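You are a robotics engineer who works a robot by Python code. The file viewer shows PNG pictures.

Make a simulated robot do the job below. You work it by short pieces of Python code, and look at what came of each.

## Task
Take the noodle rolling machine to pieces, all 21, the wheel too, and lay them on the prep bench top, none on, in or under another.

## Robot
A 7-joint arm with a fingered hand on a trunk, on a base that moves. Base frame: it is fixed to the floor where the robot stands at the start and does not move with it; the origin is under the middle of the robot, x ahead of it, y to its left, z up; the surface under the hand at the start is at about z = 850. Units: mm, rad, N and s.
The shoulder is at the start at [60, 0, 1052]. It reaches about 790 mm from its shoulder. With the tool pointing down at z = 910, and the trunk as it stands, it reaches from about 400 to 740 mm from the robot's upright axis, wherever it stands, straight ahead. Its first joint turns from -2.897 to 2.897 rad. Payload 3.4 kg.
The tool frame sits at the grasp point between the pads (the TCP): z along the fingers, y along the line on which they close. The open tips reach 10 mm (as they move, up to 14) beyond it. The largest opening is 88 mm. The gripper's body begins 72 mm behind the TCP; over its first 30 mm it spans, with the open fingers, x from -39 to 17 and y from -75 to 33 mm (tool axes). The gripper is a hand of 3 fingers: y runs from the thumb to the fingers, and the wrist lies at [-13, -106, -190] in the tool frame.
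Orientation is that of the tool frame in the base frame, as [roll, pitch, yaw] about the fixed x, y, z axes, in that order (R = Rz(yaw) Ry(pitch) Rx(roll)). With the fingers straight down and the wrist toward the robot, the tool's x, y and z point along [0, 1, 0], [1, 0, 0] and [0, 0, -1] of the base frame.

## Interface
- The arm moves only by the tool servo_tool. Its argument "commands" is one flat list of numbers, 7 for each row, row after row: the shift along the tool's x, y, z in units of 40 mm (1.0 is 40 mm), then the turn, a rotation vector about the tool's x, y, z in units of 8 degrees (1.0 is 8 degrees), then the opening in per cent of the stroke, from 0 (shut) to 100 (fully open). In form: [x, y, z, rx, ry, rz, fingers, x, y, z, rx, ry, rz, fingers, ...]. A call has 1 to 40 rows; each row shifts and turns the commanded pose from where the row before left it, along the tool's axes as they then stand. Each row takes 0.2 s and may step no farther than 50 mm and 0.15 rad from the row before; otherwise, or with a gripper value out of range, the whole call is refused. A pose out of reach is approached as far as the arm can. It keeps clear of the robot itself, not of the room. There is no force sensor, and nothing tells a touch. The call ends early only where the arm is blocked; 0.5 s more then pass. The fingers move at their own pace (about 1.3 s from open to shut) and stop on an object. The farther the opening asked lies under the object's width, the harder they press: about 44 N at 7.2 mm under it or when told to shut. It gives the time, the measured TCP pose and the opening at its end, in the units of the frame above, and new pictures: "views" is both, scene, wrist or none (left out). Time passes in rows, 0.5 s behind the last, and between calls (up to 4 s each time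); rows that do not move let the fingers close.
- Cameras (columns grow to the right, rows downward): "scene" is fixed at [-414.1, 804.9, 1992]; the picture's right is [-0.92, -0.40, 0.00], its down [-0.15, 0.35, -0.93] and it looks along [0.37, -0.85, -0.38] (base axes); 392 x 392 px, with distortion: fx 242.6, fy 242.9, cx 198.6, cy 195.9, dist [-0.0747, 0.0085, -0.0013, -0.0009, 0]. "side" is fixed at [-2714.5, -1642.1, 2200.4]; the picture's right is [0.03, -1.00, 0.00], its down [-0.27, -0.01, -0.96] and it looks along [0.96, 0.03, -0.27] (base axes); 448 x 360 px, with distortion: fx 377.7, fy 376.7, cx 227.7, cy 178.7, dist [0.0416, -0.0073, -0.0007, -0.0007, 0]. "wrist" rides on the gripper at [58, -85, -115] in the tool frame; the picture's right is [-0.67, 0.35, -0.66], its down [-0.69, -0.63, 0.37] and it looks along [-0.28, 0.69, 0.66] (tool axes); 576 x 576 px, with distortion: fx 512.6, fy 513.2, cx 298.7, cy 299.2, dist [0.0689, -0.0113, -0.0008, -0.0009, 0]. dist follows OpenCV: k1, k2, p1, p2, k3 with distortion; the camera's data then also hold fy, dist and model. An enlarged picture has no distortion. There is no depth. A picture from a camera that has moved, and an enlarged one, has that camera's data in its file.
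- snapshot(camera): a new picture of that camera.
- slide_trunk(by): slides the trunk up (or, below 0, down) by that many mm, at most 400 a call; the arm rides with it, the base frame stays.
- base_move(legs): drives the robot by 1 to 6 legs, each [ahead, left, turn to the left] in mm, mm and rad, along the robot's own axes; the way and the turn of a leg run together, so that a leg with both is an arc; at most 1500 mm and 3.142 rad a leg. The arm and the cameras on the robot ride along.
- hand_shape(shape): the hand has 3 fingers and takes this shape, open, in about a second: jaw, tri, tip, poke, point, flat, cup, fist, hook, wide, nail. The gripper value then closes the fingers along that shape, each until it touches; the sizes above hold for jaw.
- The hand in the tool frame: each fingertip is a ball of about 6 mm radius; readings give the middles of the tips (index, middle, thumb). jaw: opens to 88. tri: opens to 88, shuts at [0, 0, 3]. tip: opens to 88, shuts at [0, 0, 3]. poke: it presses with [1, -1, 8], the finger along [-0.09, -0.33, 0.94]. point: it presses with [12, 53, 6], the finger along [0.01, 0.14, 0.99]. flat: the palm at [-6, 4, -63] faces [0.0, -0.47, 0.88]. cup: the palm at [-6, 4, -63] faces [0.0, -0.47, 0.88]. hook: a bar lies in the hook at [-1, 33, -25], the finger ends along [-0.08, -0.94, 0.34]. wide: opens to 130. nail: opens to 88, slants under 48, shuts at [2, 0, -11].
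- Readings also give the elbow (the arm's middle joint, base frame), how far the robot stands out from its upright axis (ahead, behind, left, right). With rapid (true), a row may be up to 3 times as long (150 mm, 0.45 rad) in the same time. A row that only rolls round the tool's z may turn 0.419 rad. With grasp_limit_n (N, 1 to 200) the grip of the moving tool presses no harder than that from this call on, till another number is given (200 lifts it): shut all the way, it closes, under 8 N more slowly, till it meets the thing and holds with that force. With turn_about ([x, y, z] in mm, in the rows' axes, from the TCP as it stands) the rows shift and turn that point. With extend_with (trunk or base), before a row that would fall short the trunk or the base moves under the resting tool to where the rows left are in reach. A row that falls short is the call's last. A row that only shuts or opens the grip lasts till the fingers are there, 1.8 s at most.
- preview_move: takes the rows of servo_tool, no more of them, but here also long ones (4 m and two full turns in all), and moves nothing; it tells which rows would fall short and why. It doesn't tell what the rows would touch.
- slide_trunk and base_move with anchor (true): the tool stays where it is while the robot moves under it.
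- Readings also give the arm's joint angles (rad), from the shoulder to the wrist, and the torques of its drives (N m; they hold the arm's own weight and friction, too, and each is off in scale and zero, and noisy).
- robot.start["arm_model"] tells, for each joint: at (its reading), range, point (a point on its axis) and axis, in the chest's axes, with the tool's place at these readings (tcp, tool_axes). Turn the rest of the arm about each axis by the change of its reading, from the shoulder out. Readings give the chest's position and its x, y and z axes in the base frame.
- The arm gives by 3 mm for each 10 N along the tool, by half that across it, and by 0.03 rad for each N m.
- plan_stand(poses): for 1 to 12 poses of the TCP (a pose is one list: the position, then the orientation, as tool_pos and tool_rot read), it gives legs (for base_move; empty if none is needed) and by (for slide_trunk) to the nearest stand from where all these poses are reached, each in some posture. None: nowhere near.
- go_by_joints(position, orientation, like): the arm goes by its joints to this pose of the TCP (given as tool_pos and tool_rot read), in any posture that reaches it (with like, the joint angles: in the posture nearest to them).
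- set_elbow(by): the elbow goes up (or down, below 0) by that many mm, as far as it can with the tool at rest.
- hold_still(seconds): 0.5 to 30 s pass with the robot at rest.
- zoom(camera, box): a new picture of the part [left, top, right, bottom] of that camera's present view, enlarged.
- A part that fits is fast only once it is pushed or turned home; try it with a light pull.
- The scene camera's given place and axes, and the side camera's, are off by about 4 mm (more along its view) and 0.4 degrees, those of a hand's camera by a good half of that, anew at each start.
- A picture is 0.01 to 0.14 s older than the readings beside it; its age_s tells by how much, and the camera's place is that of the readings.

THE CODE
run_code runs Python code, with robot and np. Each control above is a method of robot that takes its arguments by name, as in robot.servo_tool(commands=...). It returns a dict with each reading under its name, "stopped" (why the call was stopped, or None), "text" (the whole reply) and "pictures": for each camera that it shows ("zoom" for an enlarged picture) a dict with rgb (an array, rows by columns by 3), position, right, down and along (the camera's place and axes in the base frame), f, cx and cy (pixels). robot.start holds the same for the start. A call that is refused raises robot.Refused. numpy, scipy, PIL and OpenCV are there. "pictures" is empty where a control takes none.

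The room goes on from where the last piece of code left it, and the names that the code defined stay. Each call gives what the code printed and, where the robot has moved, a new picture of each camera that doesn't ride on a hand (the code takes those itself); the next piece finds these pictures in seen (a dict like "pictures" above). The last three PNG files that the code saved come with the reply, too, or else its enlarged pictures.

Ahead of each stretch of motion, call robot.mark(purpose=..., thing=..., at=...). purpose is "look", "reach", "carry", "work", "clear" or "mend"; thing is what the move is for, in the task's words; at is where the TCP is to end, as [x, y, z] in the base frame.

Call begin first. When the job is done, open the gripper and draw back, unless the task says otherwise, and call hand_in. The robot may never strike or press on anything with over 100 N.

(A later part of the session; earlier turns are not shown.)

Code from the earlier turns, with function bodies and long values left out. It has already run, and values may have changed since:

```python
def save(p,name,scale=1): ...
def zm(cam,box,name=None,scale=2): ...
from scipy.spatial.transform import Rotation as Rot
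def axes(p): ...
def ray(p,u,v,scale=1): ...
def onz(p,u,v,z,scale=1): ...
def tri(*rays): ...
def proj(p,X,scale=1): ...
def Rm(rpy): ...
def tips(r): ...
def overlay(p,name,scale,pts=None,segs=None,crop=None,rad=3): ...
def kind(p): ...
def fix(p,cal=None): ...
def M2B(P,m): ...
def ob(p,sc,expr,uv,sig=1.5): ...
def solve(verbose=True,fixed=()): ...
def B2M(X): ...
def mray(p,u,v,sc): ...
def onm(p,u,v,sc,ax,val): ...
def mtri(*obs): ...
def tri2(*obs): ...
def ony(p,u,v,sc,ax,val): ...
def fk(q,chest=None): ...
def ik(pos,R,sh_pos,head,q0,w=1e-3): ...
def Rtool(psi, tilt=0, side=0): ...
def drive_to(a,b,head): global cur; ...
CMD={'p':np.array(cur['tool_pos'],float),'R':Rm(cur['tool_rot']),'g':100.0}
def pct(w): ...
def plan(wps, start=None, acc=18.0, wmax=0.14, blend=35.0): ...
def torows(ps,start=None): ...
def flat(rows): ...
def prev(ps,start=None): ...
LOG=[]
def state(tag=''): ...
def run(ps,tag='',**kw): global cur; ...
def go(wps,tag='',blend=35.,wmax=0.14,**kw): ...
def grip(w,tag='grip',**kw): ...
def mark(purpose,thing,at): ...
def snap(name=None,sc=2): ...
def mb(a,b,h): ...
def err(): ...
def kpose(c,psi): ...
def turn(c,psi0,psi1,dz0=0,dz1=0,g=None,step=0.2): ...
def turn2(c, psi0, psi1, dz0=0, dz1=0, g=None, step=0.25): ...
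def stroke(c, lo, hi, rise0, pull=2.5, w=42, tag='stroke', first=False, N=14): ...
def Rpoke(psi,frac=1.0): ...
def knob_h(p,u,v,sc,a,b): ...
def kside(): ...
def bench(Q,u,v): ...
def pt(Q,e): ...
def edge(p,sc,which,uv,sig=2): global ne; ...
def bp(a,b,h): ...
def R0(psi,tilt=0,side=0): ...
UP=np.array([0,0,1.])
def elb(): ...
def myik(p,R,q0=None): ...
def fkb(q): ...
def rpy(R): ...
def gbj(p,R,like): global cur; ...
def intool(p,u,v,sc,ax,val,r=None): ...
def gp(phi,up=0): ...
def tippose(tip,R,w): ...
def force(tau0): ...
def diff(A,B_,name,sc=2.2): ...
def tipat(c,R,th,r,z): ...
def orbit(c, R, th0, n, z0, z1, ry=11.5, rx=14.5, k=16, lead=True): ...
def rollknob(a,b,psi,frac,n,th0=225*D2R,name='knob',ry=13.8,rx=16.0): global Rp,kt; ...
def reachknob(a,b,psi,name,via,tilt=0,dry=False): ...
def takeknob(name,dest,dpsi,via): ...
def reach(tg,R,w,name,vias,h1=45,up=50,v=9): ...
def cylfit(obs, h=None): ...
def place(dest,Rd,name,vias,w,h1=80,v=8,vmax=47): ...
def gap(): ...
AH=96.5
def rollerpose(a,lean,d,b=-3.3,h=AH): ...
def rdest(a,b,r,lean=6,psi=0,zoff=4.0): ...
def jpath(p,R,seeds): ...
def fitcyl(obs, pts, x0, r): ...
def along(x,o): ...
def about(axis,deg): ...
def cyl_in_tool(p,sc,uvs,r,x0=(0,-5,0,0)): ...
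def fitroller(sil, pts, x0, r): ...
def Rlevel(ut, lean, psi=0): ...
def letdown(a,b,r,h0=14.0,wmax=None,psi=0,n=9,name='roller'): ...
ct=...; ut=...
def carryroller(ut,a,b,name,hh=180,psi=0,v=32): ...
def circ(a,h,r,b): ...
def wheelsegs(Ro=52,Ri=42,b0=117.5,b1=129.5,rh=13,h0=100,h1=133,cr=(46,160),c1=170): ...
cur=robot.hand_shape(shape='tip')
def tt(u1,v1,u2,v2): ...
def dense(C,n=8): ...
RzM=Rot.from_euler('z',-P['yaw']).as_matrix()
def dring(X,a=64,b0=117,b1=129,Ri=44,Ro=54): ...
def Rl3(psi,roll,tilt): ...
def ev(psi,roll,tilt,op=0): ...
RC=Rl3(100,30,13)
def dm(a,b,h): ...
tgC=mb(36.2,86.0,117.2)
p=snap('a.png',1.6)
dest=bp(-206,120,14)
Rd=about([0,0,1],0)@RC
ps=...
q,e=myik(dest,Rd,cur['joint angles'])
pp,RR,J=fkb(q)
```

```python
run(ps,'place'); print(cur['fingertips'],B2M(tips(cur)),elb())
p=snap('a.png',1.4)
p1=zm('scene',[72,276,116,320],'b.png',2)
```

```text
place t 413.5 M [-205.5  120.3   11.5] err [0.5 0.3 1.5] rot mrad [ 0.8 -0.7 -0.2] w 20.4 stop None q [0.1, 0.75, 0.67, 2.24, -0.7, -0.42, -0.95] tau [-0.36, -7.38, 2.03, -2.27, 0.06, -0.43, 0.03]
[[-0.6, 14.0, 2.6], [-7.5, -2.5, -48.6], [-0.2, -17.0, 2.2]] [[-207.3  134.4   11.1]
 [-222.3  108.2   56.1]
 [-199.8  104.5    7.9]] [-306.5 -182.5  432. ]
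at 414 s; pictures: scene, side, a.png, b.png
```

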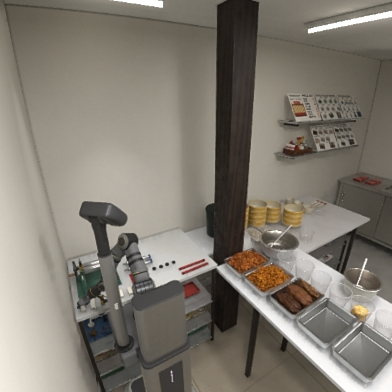

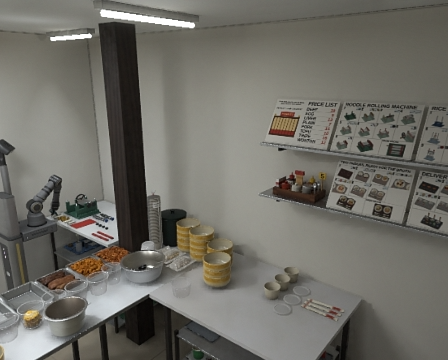

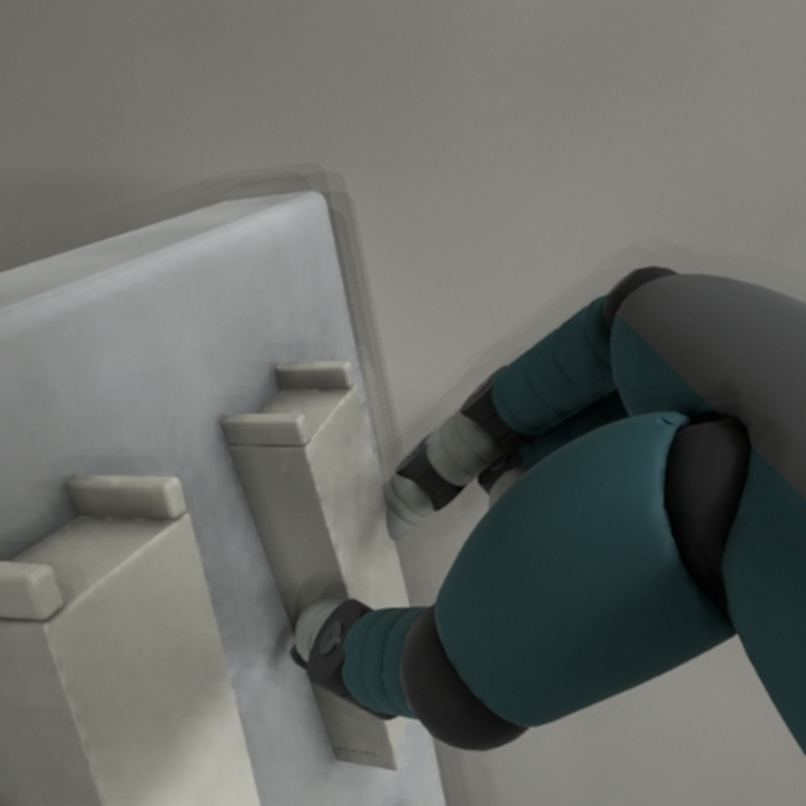

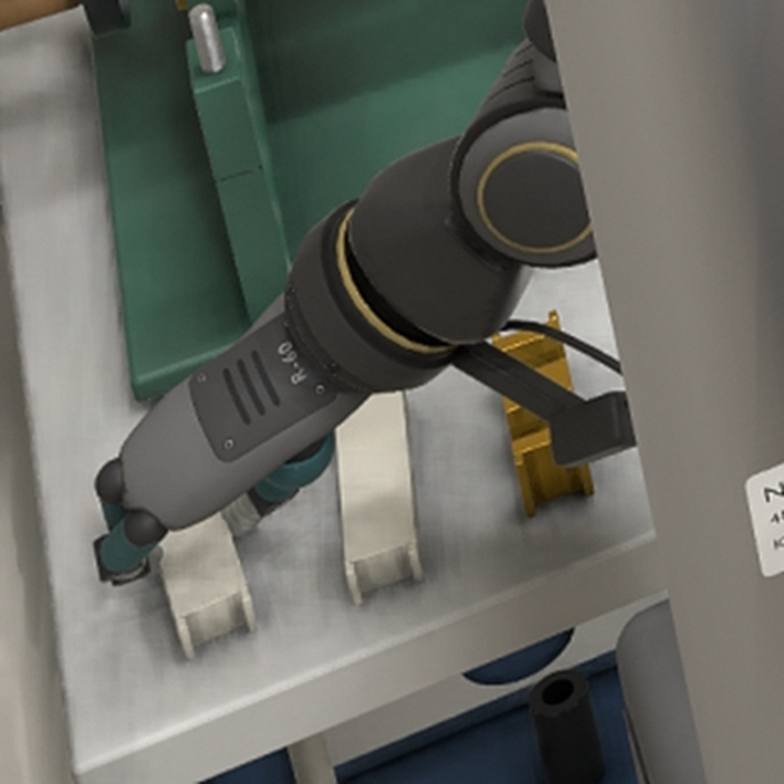

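```python
for i,r in enumerate(LOG):
    if 255<r['time_s']<375:
        Rr=RzM@Rm(r['tool_rot']); 
        print(i,r['time_s'],B2M(r['tool_pos']).round(1),'z',Rr[:,2].round(2).tolist(),'y',Rr[:,1].round(2).tolist(),r['width'],r['fingertips'],np.round(r['joint angles'],2).tolist())
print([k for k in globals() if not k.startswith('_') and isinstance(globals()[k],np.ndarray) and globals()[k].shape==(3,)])
print(ct,np.round(ut,3).tolist())
```

```text
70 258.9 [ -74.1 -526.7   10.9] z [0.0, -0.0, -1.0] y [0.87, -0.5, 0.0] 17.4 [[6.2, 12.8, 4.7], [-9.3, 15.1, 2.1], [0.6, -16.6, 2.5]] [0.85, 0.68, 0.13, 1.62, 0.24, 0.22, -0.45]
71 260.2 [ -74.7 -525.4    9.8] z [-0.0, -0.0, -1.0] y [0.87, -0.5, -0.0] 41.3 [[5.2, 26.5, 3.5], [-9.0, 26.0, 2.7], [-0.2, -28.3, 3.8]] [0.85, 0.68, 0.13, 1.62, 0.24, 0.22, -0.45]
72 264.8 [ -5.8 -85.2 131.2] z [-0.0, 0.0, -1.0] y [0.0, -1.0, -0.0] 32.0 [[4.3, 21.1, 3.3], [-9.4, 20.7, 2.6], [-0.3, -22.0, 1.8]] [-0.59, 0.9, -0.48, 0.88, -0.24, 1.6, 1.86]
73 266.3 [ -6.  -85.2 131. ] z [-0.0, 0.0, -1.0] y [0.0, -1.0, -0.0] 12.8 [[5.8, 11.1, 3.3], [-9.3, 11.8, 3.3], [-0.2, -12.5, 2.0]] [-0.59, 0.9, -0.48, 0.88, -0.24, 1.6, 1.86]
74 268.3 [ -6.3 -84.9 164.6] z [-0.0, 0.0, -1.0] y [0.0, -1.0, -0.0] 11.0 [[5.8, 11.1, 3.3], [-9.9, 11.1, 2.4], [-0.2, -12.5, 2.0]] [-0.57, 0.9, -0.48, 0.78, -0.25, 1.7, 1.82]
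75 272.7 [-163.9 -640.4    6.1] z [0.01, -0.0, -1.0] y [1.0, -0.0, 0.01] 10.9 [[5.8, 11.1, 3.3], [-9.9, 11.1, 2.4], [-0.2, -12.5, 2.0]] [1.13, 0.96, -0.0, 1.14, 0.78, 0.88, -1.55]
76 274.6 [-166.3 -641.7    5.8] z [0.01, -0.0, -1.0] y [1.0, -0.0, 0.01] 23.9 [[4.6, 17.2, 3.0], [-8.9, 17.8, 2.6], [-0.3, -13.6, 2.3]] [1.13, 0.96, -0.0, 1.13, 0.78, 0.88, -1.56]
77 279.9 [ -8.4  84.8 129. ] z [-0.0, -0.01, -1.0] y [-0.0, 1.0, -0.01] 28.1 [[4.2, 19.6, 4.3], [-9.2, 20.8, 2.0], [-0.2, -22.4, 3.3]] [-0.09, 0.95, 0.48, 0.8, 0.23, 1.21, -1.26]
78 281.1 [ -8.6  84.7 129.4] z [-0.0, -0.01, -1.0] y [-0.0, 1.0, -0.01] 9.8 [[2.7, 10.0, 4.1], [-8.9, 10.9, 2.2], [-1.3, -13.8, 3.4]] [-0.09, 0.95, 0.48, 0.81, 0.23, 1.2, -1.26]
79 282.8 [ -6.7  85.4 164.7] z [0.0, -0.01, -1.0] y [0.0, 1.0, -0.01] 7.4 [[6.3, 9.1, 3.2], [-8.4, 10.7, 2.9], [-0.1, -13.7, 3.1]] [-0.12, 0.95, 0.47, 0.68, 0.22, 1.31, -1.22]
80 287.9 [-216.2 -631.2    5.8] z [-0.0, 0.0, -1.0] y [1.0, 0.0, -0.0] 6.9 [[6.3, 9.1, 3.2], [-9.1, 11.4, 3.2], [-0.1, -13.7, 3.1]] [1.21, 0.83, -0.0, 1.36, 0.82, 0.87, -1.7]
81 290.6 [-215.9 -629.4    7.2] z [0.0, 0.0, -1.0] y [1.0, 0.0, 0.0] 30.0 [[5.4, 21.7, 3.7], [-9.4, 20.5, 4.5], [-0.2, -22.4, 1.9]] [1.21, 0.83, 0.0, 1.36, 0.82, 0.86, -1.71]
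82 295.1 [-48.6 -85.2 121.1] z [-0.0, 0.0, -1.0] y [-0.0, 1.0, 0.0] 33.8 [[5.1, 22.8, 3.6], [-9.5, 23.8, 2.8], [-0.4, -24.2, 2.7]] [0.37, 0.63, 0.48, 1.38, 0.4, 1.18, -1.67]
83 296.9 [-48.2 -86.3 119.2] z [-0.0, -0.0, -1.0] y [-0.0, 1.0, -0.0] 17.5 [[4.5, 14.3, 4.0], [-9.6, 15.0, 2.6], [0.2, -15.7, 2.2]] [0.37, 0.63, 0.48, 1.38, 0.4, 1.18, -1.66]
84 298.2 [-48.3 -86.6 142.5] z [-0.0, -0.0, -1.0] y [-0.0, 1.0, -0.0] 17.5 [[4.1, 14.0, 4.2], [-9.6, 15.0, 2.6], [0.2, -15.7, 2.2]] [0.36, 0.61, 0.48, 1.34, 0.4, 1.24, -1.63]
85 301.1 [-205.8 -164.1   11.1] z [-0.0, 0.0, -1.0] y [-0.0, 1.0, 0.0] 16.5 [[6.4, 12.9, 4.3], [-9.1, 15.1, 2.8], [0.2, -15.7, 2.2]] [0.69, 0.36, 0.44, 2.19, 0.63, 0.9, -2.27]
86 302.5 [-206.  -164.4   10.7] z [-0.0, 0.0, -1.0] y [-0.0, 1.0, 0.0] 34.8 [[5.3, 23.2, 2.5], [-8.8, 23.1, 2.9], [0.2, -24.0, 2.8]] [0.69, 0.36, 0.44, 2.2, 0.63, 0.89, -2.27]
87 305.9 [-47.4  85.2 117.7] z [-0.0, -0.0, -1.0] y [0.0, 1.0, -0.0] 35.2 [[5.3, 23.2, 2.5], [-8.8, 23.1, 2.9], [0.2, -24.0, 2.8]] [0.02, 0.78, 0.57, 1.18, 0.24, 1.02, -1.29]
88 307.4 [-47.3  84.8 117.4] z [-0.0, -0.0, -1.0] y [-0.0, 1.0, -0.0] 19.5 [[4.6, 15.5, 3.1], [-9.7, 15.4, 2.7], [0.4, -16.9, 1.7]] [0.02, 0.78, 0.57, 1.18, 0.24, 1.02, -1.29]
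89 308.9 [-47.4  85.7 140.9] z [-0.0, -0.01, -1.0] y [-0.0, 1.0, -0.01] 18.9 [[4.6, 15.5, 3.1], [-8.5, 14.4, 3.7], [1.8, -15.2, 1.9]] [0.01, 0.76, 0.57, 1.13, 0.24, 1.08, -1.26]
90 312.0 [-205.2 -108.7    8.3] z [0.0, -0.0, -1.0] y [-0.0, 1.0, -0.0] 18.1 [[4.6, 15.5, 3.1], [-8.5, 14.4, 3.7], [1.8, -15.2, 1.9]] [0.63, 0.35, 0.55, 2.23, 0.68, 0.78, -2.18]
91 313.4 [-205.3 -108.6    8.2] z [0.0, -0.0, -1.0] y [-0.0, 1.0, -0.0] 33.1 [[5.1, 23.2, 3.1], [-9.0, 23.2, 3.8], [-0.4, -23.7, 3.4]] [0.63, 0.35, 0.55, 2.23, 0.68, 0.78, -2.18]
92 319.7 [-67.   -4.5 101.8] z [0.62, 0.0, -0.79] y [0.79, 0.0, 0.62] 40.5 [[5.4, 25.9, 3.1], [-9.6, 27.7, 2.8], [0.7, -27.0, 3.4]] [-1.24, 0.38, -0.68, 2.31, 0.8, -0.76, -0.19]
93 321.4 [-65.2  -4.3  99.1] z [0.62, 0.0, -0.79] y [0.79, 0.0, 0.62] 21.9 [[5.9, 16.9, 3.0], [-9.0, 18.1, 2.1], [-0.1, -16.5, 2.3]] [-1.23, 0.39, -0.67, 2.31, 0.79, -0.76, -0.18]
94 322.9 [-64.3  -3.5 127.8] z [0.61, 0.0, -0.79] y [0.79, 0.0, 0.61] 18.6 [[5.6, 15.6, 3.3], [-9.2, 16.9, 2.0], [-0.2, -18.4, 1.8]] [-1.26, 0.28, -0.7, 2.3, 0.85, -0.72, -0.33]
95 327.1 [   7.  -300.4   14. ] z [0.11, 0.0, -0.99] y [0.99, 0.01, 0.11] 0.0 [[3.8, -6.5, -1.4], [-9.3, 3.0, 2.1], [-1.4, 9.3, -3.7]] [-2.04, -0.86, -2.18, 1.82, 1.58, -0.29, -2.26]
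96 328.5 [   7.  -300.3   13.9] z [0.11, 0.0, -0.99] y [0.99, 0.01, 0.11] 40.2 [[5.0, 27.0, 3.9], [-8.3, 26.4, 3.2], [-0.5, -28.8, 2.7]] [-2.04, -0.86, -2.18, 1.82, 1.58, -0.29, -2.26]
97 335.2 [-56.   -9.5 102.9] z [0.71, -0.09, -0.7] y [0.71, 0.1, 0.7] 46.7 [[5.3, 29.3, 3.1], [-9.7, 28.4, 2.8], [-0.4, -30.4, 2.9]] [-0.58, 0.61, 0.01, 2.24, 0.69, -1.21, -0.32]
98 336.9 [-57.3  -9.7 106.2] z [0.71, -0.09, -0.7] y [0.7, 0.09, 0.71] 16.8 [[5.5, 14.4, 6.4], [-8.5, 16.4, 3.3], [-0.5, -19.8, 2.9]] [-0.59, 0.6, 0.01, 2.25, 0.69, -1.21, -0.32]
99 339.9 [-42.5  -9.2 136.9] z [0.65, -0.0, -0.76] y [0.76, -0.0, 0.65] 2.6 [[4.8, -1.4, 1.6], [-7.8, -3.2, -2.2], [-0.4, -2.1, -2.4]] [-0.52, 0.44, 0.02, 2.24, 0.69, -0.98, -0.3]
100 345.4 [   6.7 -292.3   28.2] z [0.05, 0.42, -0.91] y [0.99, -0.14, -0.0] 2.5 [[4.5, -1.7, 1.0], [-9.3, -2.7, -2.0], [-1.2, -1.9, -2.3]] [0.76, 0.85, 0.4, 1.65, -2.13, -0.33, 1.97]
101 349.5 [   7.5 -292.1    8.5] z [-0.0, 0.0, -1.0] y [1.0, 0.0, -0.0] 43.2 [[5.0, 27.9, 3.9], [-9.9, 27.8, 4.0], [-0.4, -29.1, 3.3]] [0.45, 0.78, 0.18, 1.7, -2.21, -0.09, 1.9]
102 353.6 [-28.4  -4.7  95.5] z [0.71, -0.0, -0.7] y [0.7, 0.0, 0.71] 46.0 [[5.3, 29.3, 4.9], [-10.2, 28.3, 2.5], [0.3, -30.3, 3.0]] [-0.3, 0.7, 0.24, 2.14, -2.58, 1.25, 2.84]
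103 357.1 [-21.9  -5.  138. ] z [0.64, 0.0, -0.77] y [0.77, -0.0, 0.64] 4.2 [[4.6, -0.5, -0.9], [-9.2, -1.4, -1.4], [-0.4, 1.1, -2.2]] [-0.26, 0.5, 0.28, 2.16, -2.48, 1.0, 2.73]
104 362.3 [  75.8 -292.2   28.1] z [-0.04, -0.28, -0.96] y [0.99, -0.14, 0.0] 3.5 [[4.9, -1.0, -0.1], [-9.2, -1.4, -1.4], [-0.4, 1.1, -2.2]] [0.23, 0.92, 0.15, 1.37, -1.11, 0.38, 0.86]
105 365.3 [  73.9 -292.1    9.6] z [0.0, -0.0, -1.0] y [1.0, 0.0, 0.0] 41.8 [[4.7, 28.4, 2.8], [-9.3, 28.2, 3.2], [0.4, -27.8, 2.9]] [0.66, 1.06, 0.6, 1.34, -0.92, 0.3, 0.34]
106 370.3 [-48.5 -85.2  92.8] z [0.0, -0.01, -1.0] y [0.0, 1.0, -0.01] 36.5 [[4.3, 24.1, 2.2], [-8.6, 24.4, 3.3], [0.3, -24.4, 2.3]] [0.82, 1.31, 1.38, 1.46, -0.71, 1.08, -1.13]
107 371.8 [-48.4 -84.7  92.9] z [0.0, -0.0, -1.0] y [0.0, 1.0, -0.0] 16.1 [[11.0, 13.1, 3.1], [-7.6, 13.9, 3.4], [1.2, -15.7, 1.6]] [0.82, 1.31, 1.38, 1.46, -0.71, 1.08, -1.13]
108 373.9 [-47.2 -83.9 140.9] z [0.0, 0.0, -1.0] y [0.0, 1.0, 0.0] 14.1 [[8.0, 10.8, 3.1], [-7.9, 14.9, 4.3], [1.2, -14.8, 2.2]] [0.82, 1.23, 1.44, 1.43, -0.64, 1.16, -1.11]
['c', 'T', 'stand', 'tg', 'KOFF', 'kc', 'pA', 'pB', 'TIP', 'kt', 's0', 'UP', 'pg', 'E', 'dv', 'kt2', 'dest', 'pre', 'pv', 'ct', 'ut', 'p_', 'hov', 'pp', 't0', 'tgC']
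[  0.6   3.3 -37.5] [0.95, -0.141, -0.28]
at 414 s; pictures: none, as the robot has not moved
```

```python
def handpts(w=50):
    t=w/2+6
    I=np.array([[5,t,3,6],[5,t+6,-9,7],[5,20+0.4*t+2,-27,8],[10,25,-69,10]]); Md=np.array([[-9,t,3,6],[-9,t+8,-8,7],[-9,24+0.45*t+4,-25,8],[-11,27,-69,10]])
    Tb=np.array([[0,-t,2,6.5],[1,-t-6,-11,8],[0,-22-0.55*t,-41,11],[0,-35,-75,20]])
    body=np.array([[0,12,-78,22],[-5,-20,-100,27],[-10,-55,-125,38],[-12,-80,-155,45],[-13,-106,-190,50]])
    cam=np.array([[15,-70,-135,10],[61,-93,-123,19]])
    return np.vstack([dense(I,4),dense(Md,4),dense(Tb,4),dense(body,3),dense(cam,4)])
BOX={'base':[-117,114,-136,134,-4,10.7],'rail':[-101,100,-132,-120,0,31]}
for s,n in ((1,'L'),(-1,'R')):
    lo,hi=sorted((s*77.1,s*94.5))
    BOX['wall'+n]=[-108,108,lo,hi,0,78.3]; BOX['postF'+n]=[-108,-76,lo,hi,0,120]; BOX['postC'+n]=[-17,2,lo,hi,0,120]; BOX['postB'+n]=[81,108,lo,hi,0,120]
    BOX['studF'+n]=[-101,-93,s*85.8-4,s*85.8+4,0,148]; BOX['studB'+n]=[93,101,s*85.8-4,s*85.8+4,0,148]; BOX['brg'+n]=[-2,85,s*85.8-12,s*85.8+12,78,104.5]
BOX['strip']=[-252,-155,-180,140,-4,23]; BOX['room']=[-900,400,184,400,-900,2000]; BOX['bench']=[-270,350,-800,175,-60,-4]
BOX['cutters']=[-12,94,-402,-178,-4,32]; BOX['knobs']=[-93,-57,-545,-355,-4,16]; BOX['bars']=[-226,-154,-748,-522,-4,8]
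def dbox(X,b):
    lo=np.array(b[0::2]); hi=np.array(b[1::2]); d=np.maximum(lo-X,X-hi)
    return np.linalg.norm(np.maximum(d,0),axis=1)+np.minimum(d.max(1),0)
def clear(ps,extra=None,skip=(),show=6,hand=True):
    best={}
    for i,(p_,R_,g) in enumerate(ps):
        H=handpts(g*0.88) if hand else np.zeros((0,4))
        if extra is not None: H=np.vstack([H,extra])
        X=B2M(p_)+H[:,:3]@(RzM@R_).T
        for k,b in BOX.items():
            if k in skip: continue
            d=dbox(X,b)-H[:,3]; j=d.argmin()
            if k not in best or d[j]<best[k][0]: best[k]=(round(float(d[j]),1),i,H[j,:3].round().tolist())
    for k,v in sorted(best.items(),key=lambda kv:kv[1][0])[:show]: print('  ',k,v)
WR=np.array([-13,-106,-190.])
def slerp(Ra,Rb,t): return Ra@Rot.from_rotvec(Rot.from_matrix(Ra.T@Rb).as_rotvec()*t).as_matrix()
def track(ps,every=2):
    q=np.array(cur['joint angles'])
    for i,(p_,R_,g) in enumerate(ps):
        q,e=myik(p_,R_,q)
        if i%every==0 or i==len(ps)-1:
            w=p_+R_@WR; print(i,B2M(p_).round(),'wrist',B2M(w).round(),round(np.linalg.norm(w-np.array(cur['chest position']))),q.round(2).tolist(),round(e))
RS=R0(0,-55); zS=RS[:,2]; tgS=mb(17.8,-6.5,AH)+zS*6.4; hovS=tgS-zS*55
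p0=CMD['p']+UP*45; w0=p0+RC@WR; w1=hovS+RS@WR
wps=[(p0,None,None,35)]
for t,H,A in ((0.25,50,25),(0.55,65,35),(0.82,30,15)):
    Rr=slerp(RC,RS,t); wps.append((w0+(w1-w0)*t+UP*H+dm(A,0,0)-Rr@WR,Rr,None,47))
wps.append((hovS,RS,None,40))
st=dict(CMD); st['g']=pct(31)
ps=plan(wps,start=st,blend=45); print(len(ps),prev(ps)); track(ps); clear(ps[2:])
print('approach'); clear([(hovS,RS,100),(tgS,RS,pct(50)),(tgS+zS*15,RS,pct(40))])
```

```text
16 every row is in reach
fingertips at the last pose, as now bent (base frame): [[709.0, -89.0, 989.0], [663.0, -63.0, 1005.0], [694.0, -78.0, 964.0]]
0 [-206.  120.   19.] wrist [-260.  -22.  175.] 361 [0.12, 0.73, 0.69, 2.25, -0.71, -0.41, -0.93] 0
2 [-186.  122.   72.] wrist [-253.  -25.  219.] 358 [0.26, 0.6, 0.84, 2.27, -0.72, -0.37, -0.79] 0
4 [-132.  125.  119.] wrist [-234.  -25.  239.] 374 [0.26, 0.55, 0.83, 2.21, -0.53, -0.48, -0.75] 0
6 [-89. 116. 148.] wrist [-225.  -26.  242.] 381 [0.23, 0.53, 0.78, 2.18, -0.31, -0.63, -0.76] 0
8 [-50.  98. 168.] wrist [-217.  -25.  237.] 389 [0.2, 0.56, 0.74, 2.15, -0.1, -0.8, -0.77] 0
10 [-32.  69. 164.] wrist [-223.  -23.  212.] 386 [0.18, 0.65, 0.73, 2.16, 0.07, -1.05, -0.76] 0
12 [-22.  35. 150.] wrist [-231.  -20.  182.] 386 [0.17, 0.77, 0.72, 2.15, 0.19, -1.31, -0.7] 0
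14 [-22.  -1. 128.] wrist [-238.  -20.  151.] 387 [0.17, 0.89, 0.71, 2.14, 0.27, -1.53, -0.6] 0
15 [-22.  -7. 124.] wrist [-238.  -20.  147.] 388 [0.17, 0.91, 0.71, 2.14, 0.28, -1.56, -0.59] 0
   studFL (-6.6, 4, [1.0, -28.0, -11.0])
   postFL (3.5, 3, [0.0, -22.0, 2.0])
   room (22.0, 1, [-9.0, 38.0, -25.0])
   postCL (34.3, 8, [0.0, -22.0, 2.0])
   wallL (34.5, 2, [0.0, -22.0, 2.0])
   strip (37.6, 0, [0.0, -22.0, 2.0])
approach
   wallL (6.0, 2, [61.0, -93.0, -123.0])
   postFL (6.0, 2, [61.0, -93.0, -123.0])
   studFL (13.6, 2, [61.0, -93.0, -123.0])
   postFR (18.9, 2, [-11.0, -68.0, -140.0])
   studFR (25.0, 2, [-11.0, -68.0, -140.0])
   wallR (26.4, 2, [-11.0, -68.0, -140.0])
at 414 s; pictures: scene, side
```

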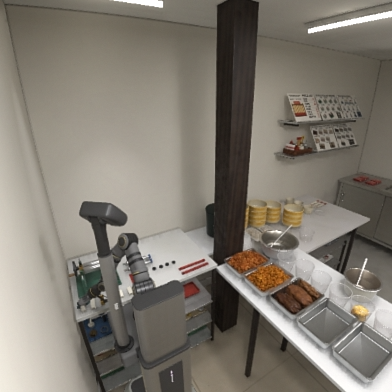

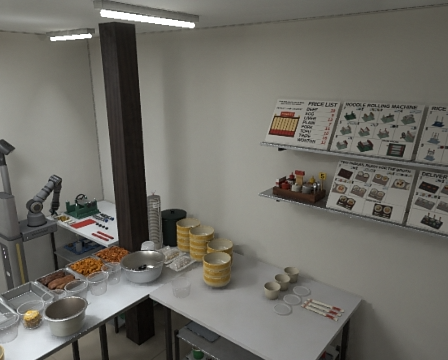

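```python
RS=R0(2,-55); zS=RS[:,2]; tgS=mb(17.8,-6.5,AH)+zS*6.4; hovS=tgS-zS*55
p0=CMD['p']+UP*70; w0=p0+RC@WR; w1=hovS+RS@WR
wps=[(p0,None,None,40)]
for t,H,A in ((0.18,85,0),(0.5,75,20),(0.82,30,15)):
    Rr=slerp(RC,RS,t); wps.append((w0+(w1-w0)*t+UP*H+dm(A,0,0)-Rr@WR,Rr,None,47))
wps.append((hovS,RS,None,40))
ps=plan(wps,start=st,blend=45); t=prev(ps); print(len(ps),t); track(ps,3); clear(ps[2:])
```

```text
17 every row is in reach
fingertips at the last pose, as now bent (base frame): [[708.0, -90.0, 989.0], [662.0, -66.0, 1005.0], [693.0, -79.0, 964.0]]
0 [-206.  120.   18.] wrist [-260.  -22.  174.] 361 [0.12, 0.73, 0.69, 2.25, -0.71, -0.41, -0.93] 0
3 [-188.  123.  121.] wrist [-258.  -25.  265.] 352 [0.46, 0.49, 1.07, 2.3, -0.8, -0.28, -0.61] 0
6 [-127.  119.  183.] wrist [-247.  -30.  289.] 361 [0.43, 0.34, 1.01, 2.27, -0.45, -0.47, -0.59] 0
9 [-67.  94. 185.] wrist [-232.  -30.  254.] 372 [0.28, 0.48, 0.83, 2.22, -0.08, -0.78, -0.74] 0
12 [-31.  50. 163.] wrist [-230.  -29.  203.] 379 [0.23, 0.69, 0.77, 2.19, 0.1, -1.16, -0.73] 0
15 [-22.  -3. 128.] wrist [-237.  -29.  151.] 384 [0.22, 0.9, 0.74, 2.16, 0.21, -1.51, -0.61] 0
16 [-22.  -8. 124.] wrist [-238.  -28.  147.] 385 [0.22, 0.92, 0.73, 2.15, 0.21, -1.54, -0.6] 0
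   studFL (20.4, 6, [0.0, -22.0, 2.0])
   room (21.5, 2, [-9.0, 38.0, -25.0])
   studFR (39.5, 14, [-8.0, -38.0, -112.0])
   postFL (40.4, 9, [1.0, -28.0, -11.0])
   postFR (40.7, 14, [-10.0, -55.0, -125.0])
   postCL (43.2, 10, [0.0, -22.0, 2.0])
at 414 s; pictures: scene, side
```

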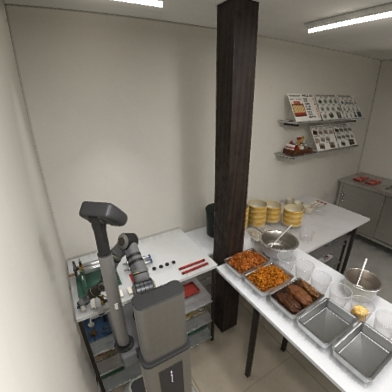

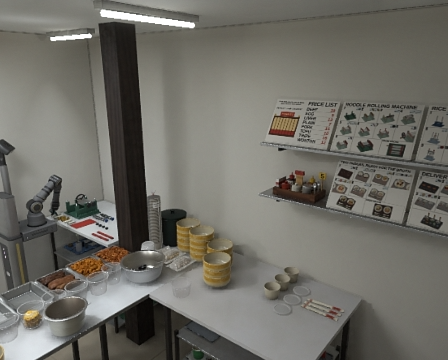

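```python
assert t.startswith('every')
mark('clear','back-left bearing cap',p0); grip(31,'open')
mark('reach','front smooth roller',tgS); run(ps,'hover')
cur=robot.hand_shape(shape='jaw'); CMD['g']=100; state('jaw'); print(cur['fingertips'],elb())
p=snap()
def rollsegs(a,h,r=22.3): return [circ(a,h,r,73),circ(a,h,r,-73),circ(a,h,r,-6.5)]
overlay(fix(p),'a.png',1.7,pts=list(tips(cur)),segs=rollsegs(17.5,AH)+rollsegs(64,AH)+wheelsegs(54,44,117,129))
p1=zm('side',[56,184,102,221],'b.png',2)
p2=zm('scene',[66,254,126,314],'c.png',2)
```

```text
open t 415.1 M [-205.3  120.2   11.1] err [0.7 0.2 1.1] rot mrad [-2.1  0.8 -0.8] w 29.5 stop None q [0.1, 0.75, 0.67, 2.24, -0.7, -0.42, -0.95] tau [-0.04, -8.02, 2.55, -2.47, -0.04, -0.56, 0.08]
hover t 419.1 M [-21.6  -8.1 125.2] err [ 0.4 -0.2  0.8] rot mrad [ 2.   1.4 -0.4] w 28.9 stop None q [0.22, 0.91, 0.74, 2.15, 0.22, -1.53, -0.59] tau [-0.52, -8.66, 3.23, -2.65, -0.39, -0.68, 0.11]
jaw t 420.0 M [-21.6  -8.  125.4] err [ 0.4 -0.1  1. ] rot mrad [ 3.  -0.6 -2.4] w 83.8 stop None q [0.22, 0.91, 0.74, 2.15, 0.23, -1.53, -0.59] tau [-0.13, -9.16, 2.99, -2.42, -0.46, -0.65, 0.09]
[[3.7, 48.0, 3.1], [-8.4, 46.0, 3.9], [-0.2, -50.0, 1.4]] [-284.7 -211.   397.7]
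at 420 s; pictures: scene, side, a.png, b.png, c.png
```

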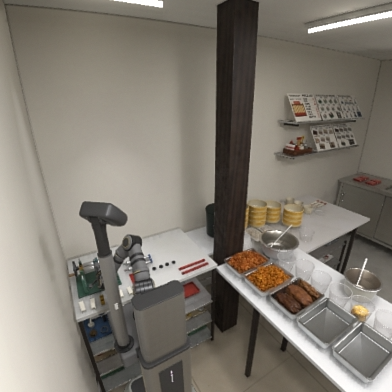

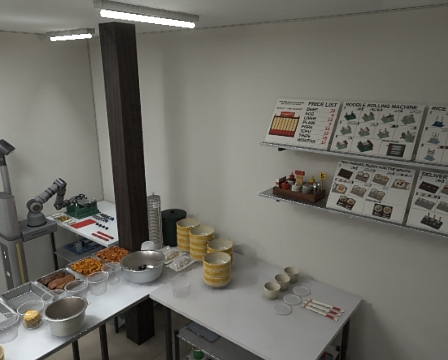

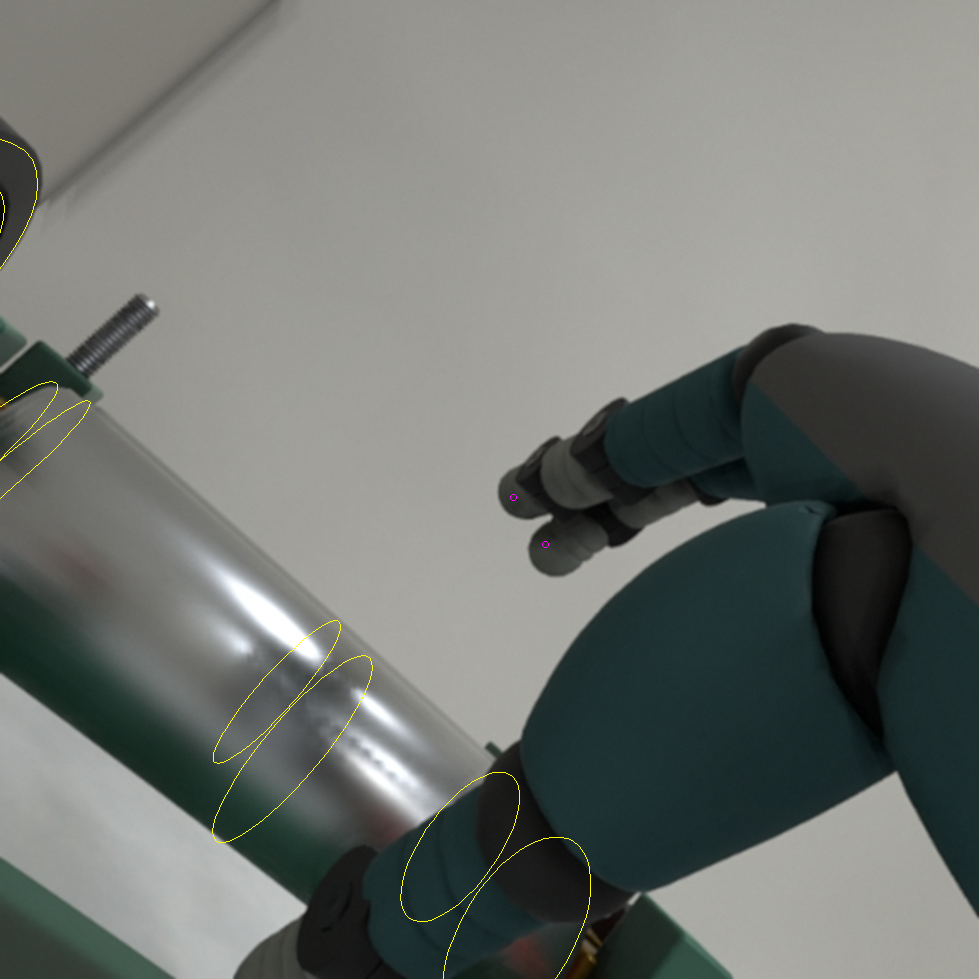

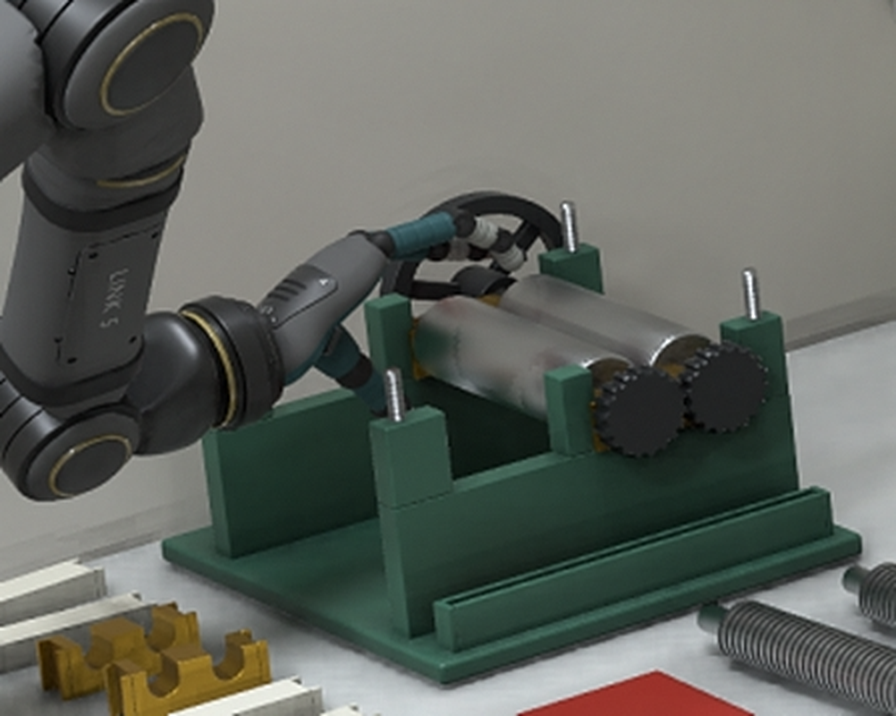

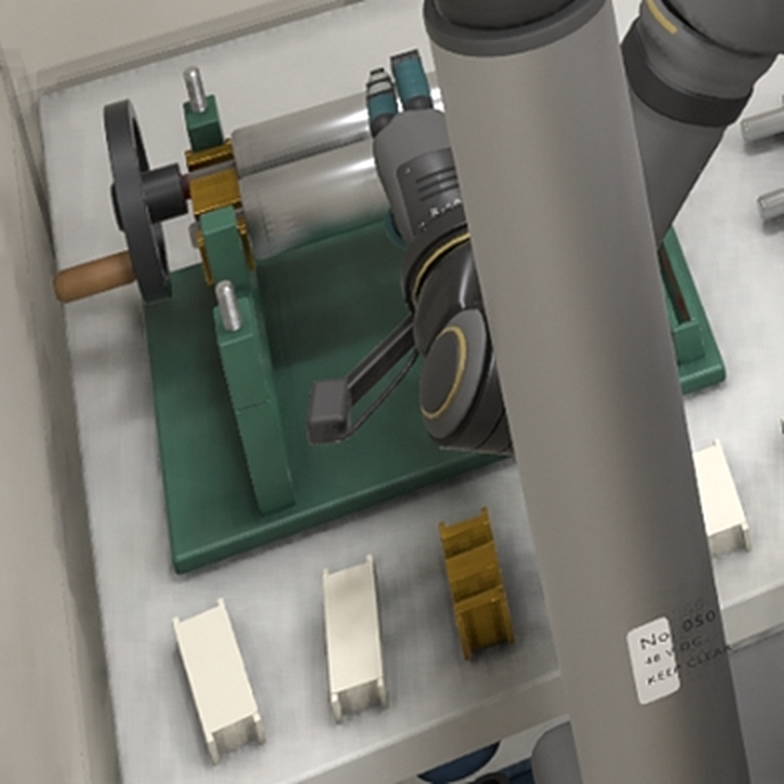

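```python
go([(tgS-zS*16,RS,51,13),(tgS,RS,51,7)],'in',blend=5); print(cur['fingertips'],B2M(tips(cur)))
TAU0=np.array(cur['joint torques'])
grip(0,'close',grasp_limit_n=200); print(cur['fingertips'],B2M(tips(cur)),force(TAU0))
p=snap('a.png',1.6)
p1=zm('side',[68,190,100,216],'b.png',2)
p2=zm('scene',[72,252,108,288],'c.png',2)
```

```text
in t 421.7 M [22.6 -6.9 93. ] err [-0.4 -0.6  0.1] rot mrad [ 3.  -0.6 -2.4] w 51.2 stop None q [0.17, 1.06, 0.66, 1.94, 0.14, -1.45, -0.59] tau [-0.37, -9.92, 3.03, -2.83, -0.51, -0.53, 0.09]
[[3.7, 31.7, 4.2], [-8.9, 31.7, 3.4], [0.7, -32.3, 2.2]] [[ 44.1  -2.6 116.5]
 [ 43.8 -15.2 117. ]
 [  5.9  -6.7  65.2]]
close t 423.2 M [24.2 -7.  92.3] err [ 1.1 -0.6 -0.6] rot mrad [ 1.1 -1.6 -4.4] w 29.6 stop None q [0.17, 1.06, 0.66, 1.93, 0.14, -1.45, -0.59] tau [-0.99, -10.15, 3.83, -2.19, -0.81, -0.72, 0.11]
[[4.7, 20.0, 2.9], [-9.6, 20.9, 3.2], [-0.2, -24.8, 1.8]] [[ 37.8  -1.8 107. ]
 [ 39.  -16.1 107.6]
 [ 11.5  -7.5  70.9]] [-3.3  0.2  1.7]
at 423 s; pictures: scene, side, a.png, b.png, c.png
```

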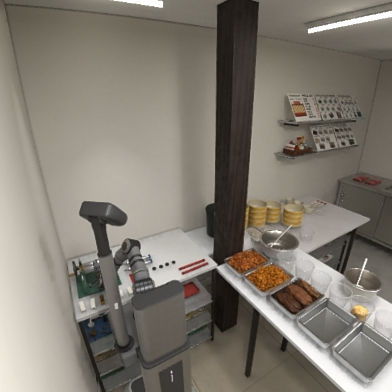

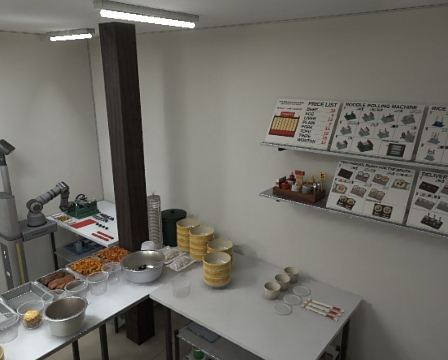

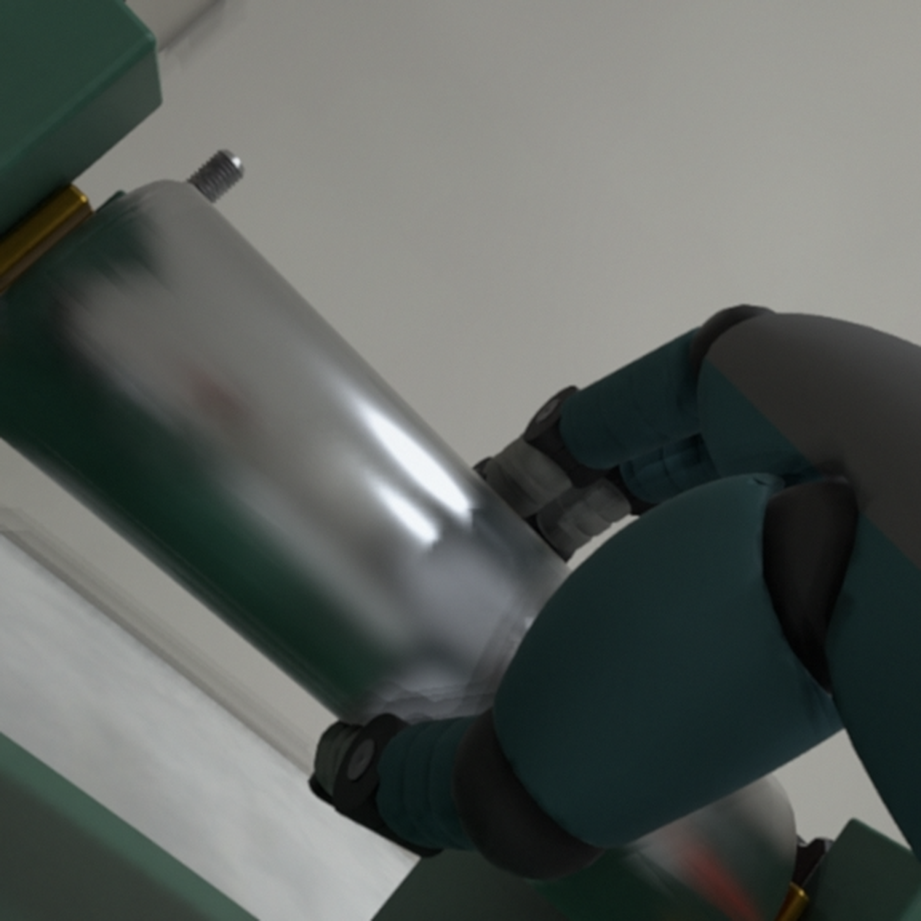

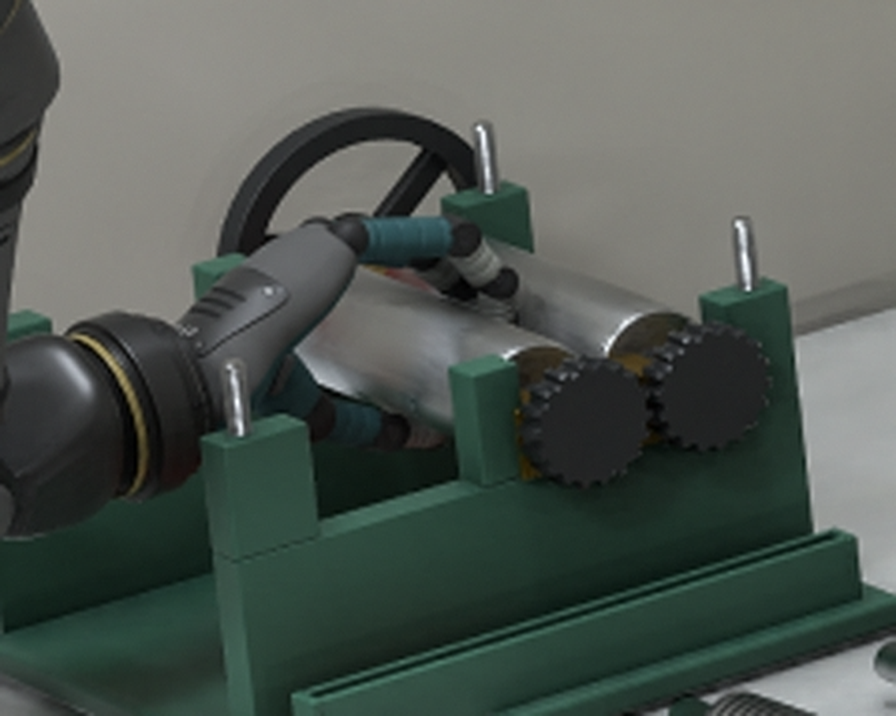

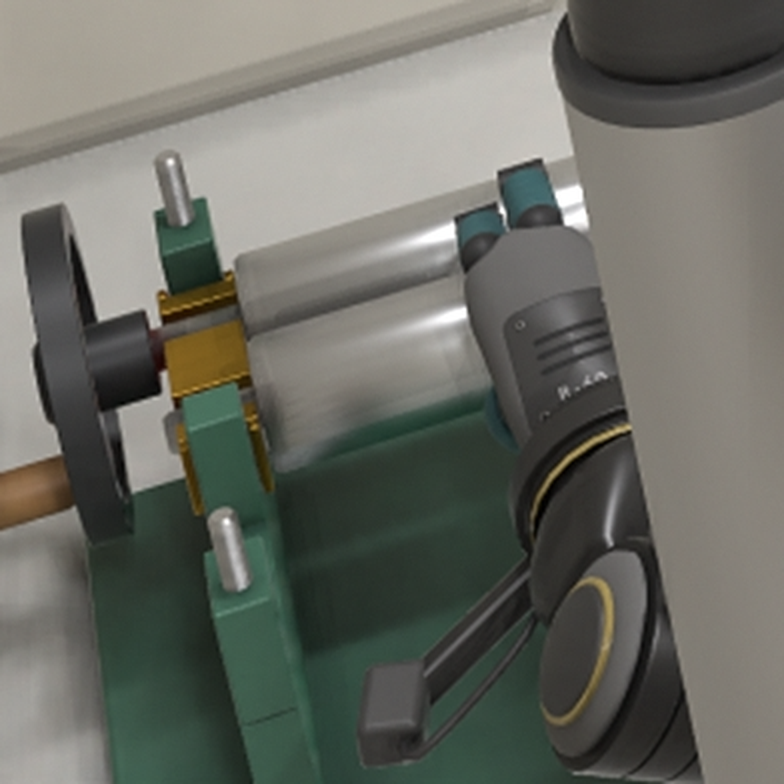

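```python
mark('carry','front smooth roller',bp(152,-290,12))
p0=CMD['p']
go([(p0+dm(1,0,22),None,None,6),(p0+dm(10,0,55),None,None,9)],'lift',blend=10); print(cur['fingertips'],B2M(tips(cur)),force(TAU0))
p=snap('a.png',1.6)
p1=zm('side',[66,184,102,214],'b.png',2)
p2=zm('scene',[72,246,112,286],'c.png',2)
```

```text
lift t 426.5 M [ 33.2  -8.3 147.3] err [ 0.2 -2.  -0.6] rot mrad [ 0.1 -1.7 -2.4] w 17.3 stop None q [0.22, 0.89, 0.73, 1.98, 0.23, -1.35, -0.62] tau [0.16, -13.96, 4.96, -5.86, -1.37, -1.85, 0.13]
[[4.9, 6.6, -1.5], [-8.7, 1.9, -2.4], [-0.3, -8.1, -2.2]] [[ 35.6  -3.4 153.5]
 [ 32.6 -17.1 150.2]
 [ 26.8  -8.8 141.9]] [2.1 0.2 7.7]
at 426 s; pictures: scene, side, a.png, b.png, c.png
```

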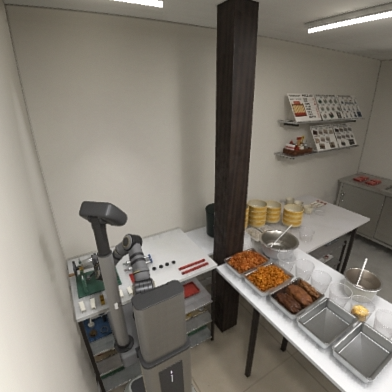

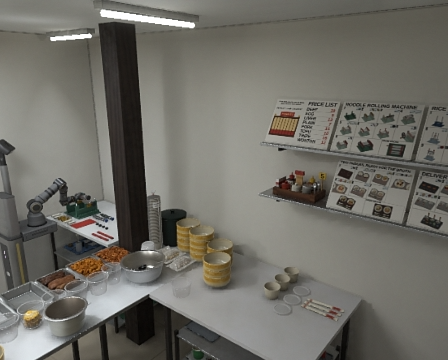

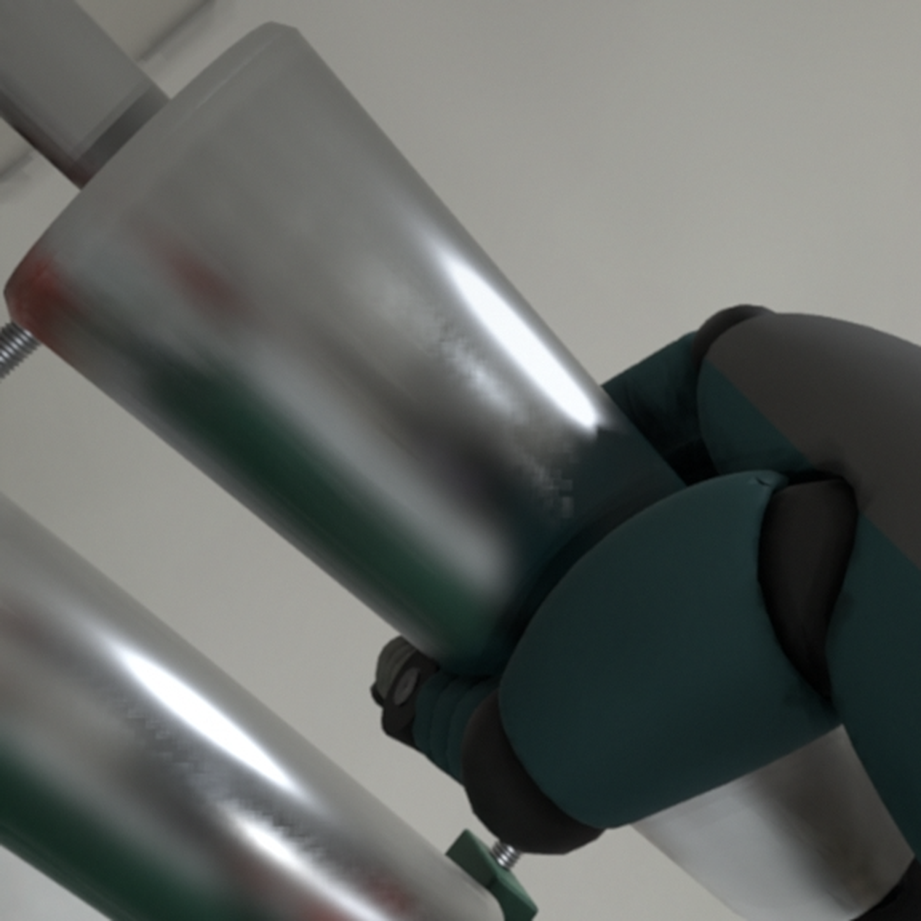

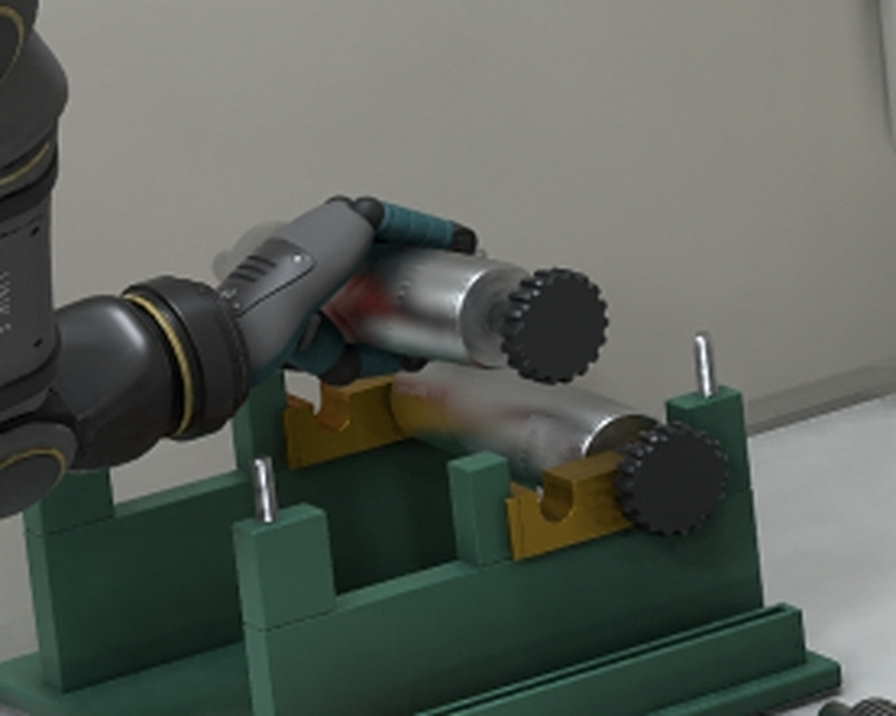

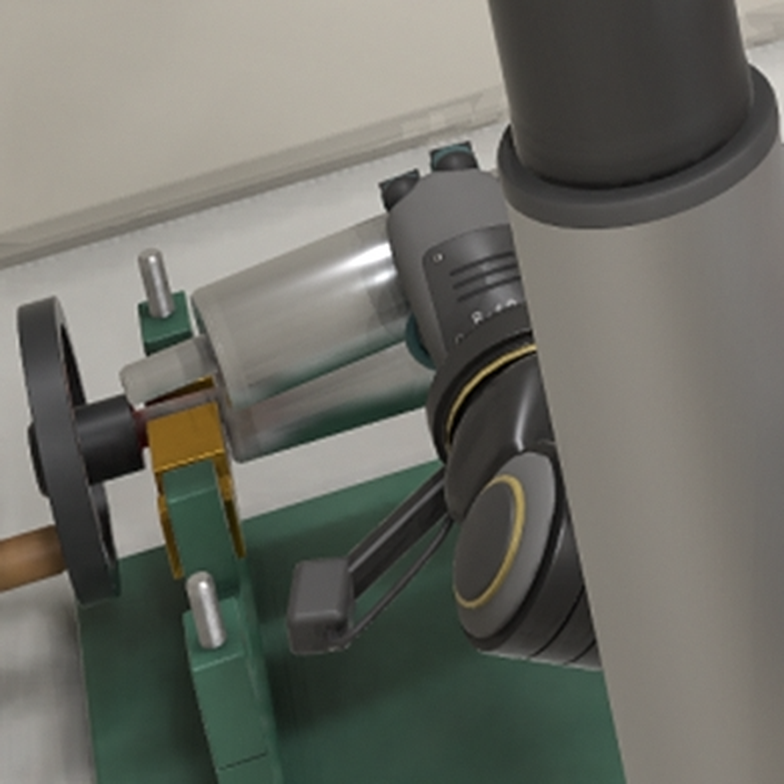

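```python
sil=[(p,u,v,1.6) for u,v in [(310,47),(450,211),(600,384),(683,484),(40,343),(220,490),(400,636),(640,829),(720,908)]]+[(p1,440,251,2),(p1,450,362,2),(p2,300,249,2),(p2,330,356,2)]
ct,ut=fitroller(sil,[((p1,559,326,2),-110),((p2,127,382,2),100)],[3,-7,168,0,0],22.3)
for l in (0,10): print(l,(RzM@Rlevel(ut,l,-10)).round(2).tolist())
```

```text
M [  5.1  -2.7 170.8] [-0.133, 0.99, -0.037] res [ 0.1  0.2  0.4  0.1  0.4  0.5  0.3 -0.7  0.7 -1.8 -0.  -1.2 -5.2  0.5 -0.4 -0.3  0.1 -0.5  0.1] 
tool [  6.6   3.3 -36.3] [0.994, -0.088, -0.062]
0 [[0.26, 0.97, -0.02], [0.96, -0.26, -0.06], [-0.06, 0.0, -1.0]]
10 [[0.27, 0.95, 0.15], [0.96, -0.26, -0.09], [-0.05, 0.17, -0.98]]
at 426 s; pictures: none, as the robot has not moved
```

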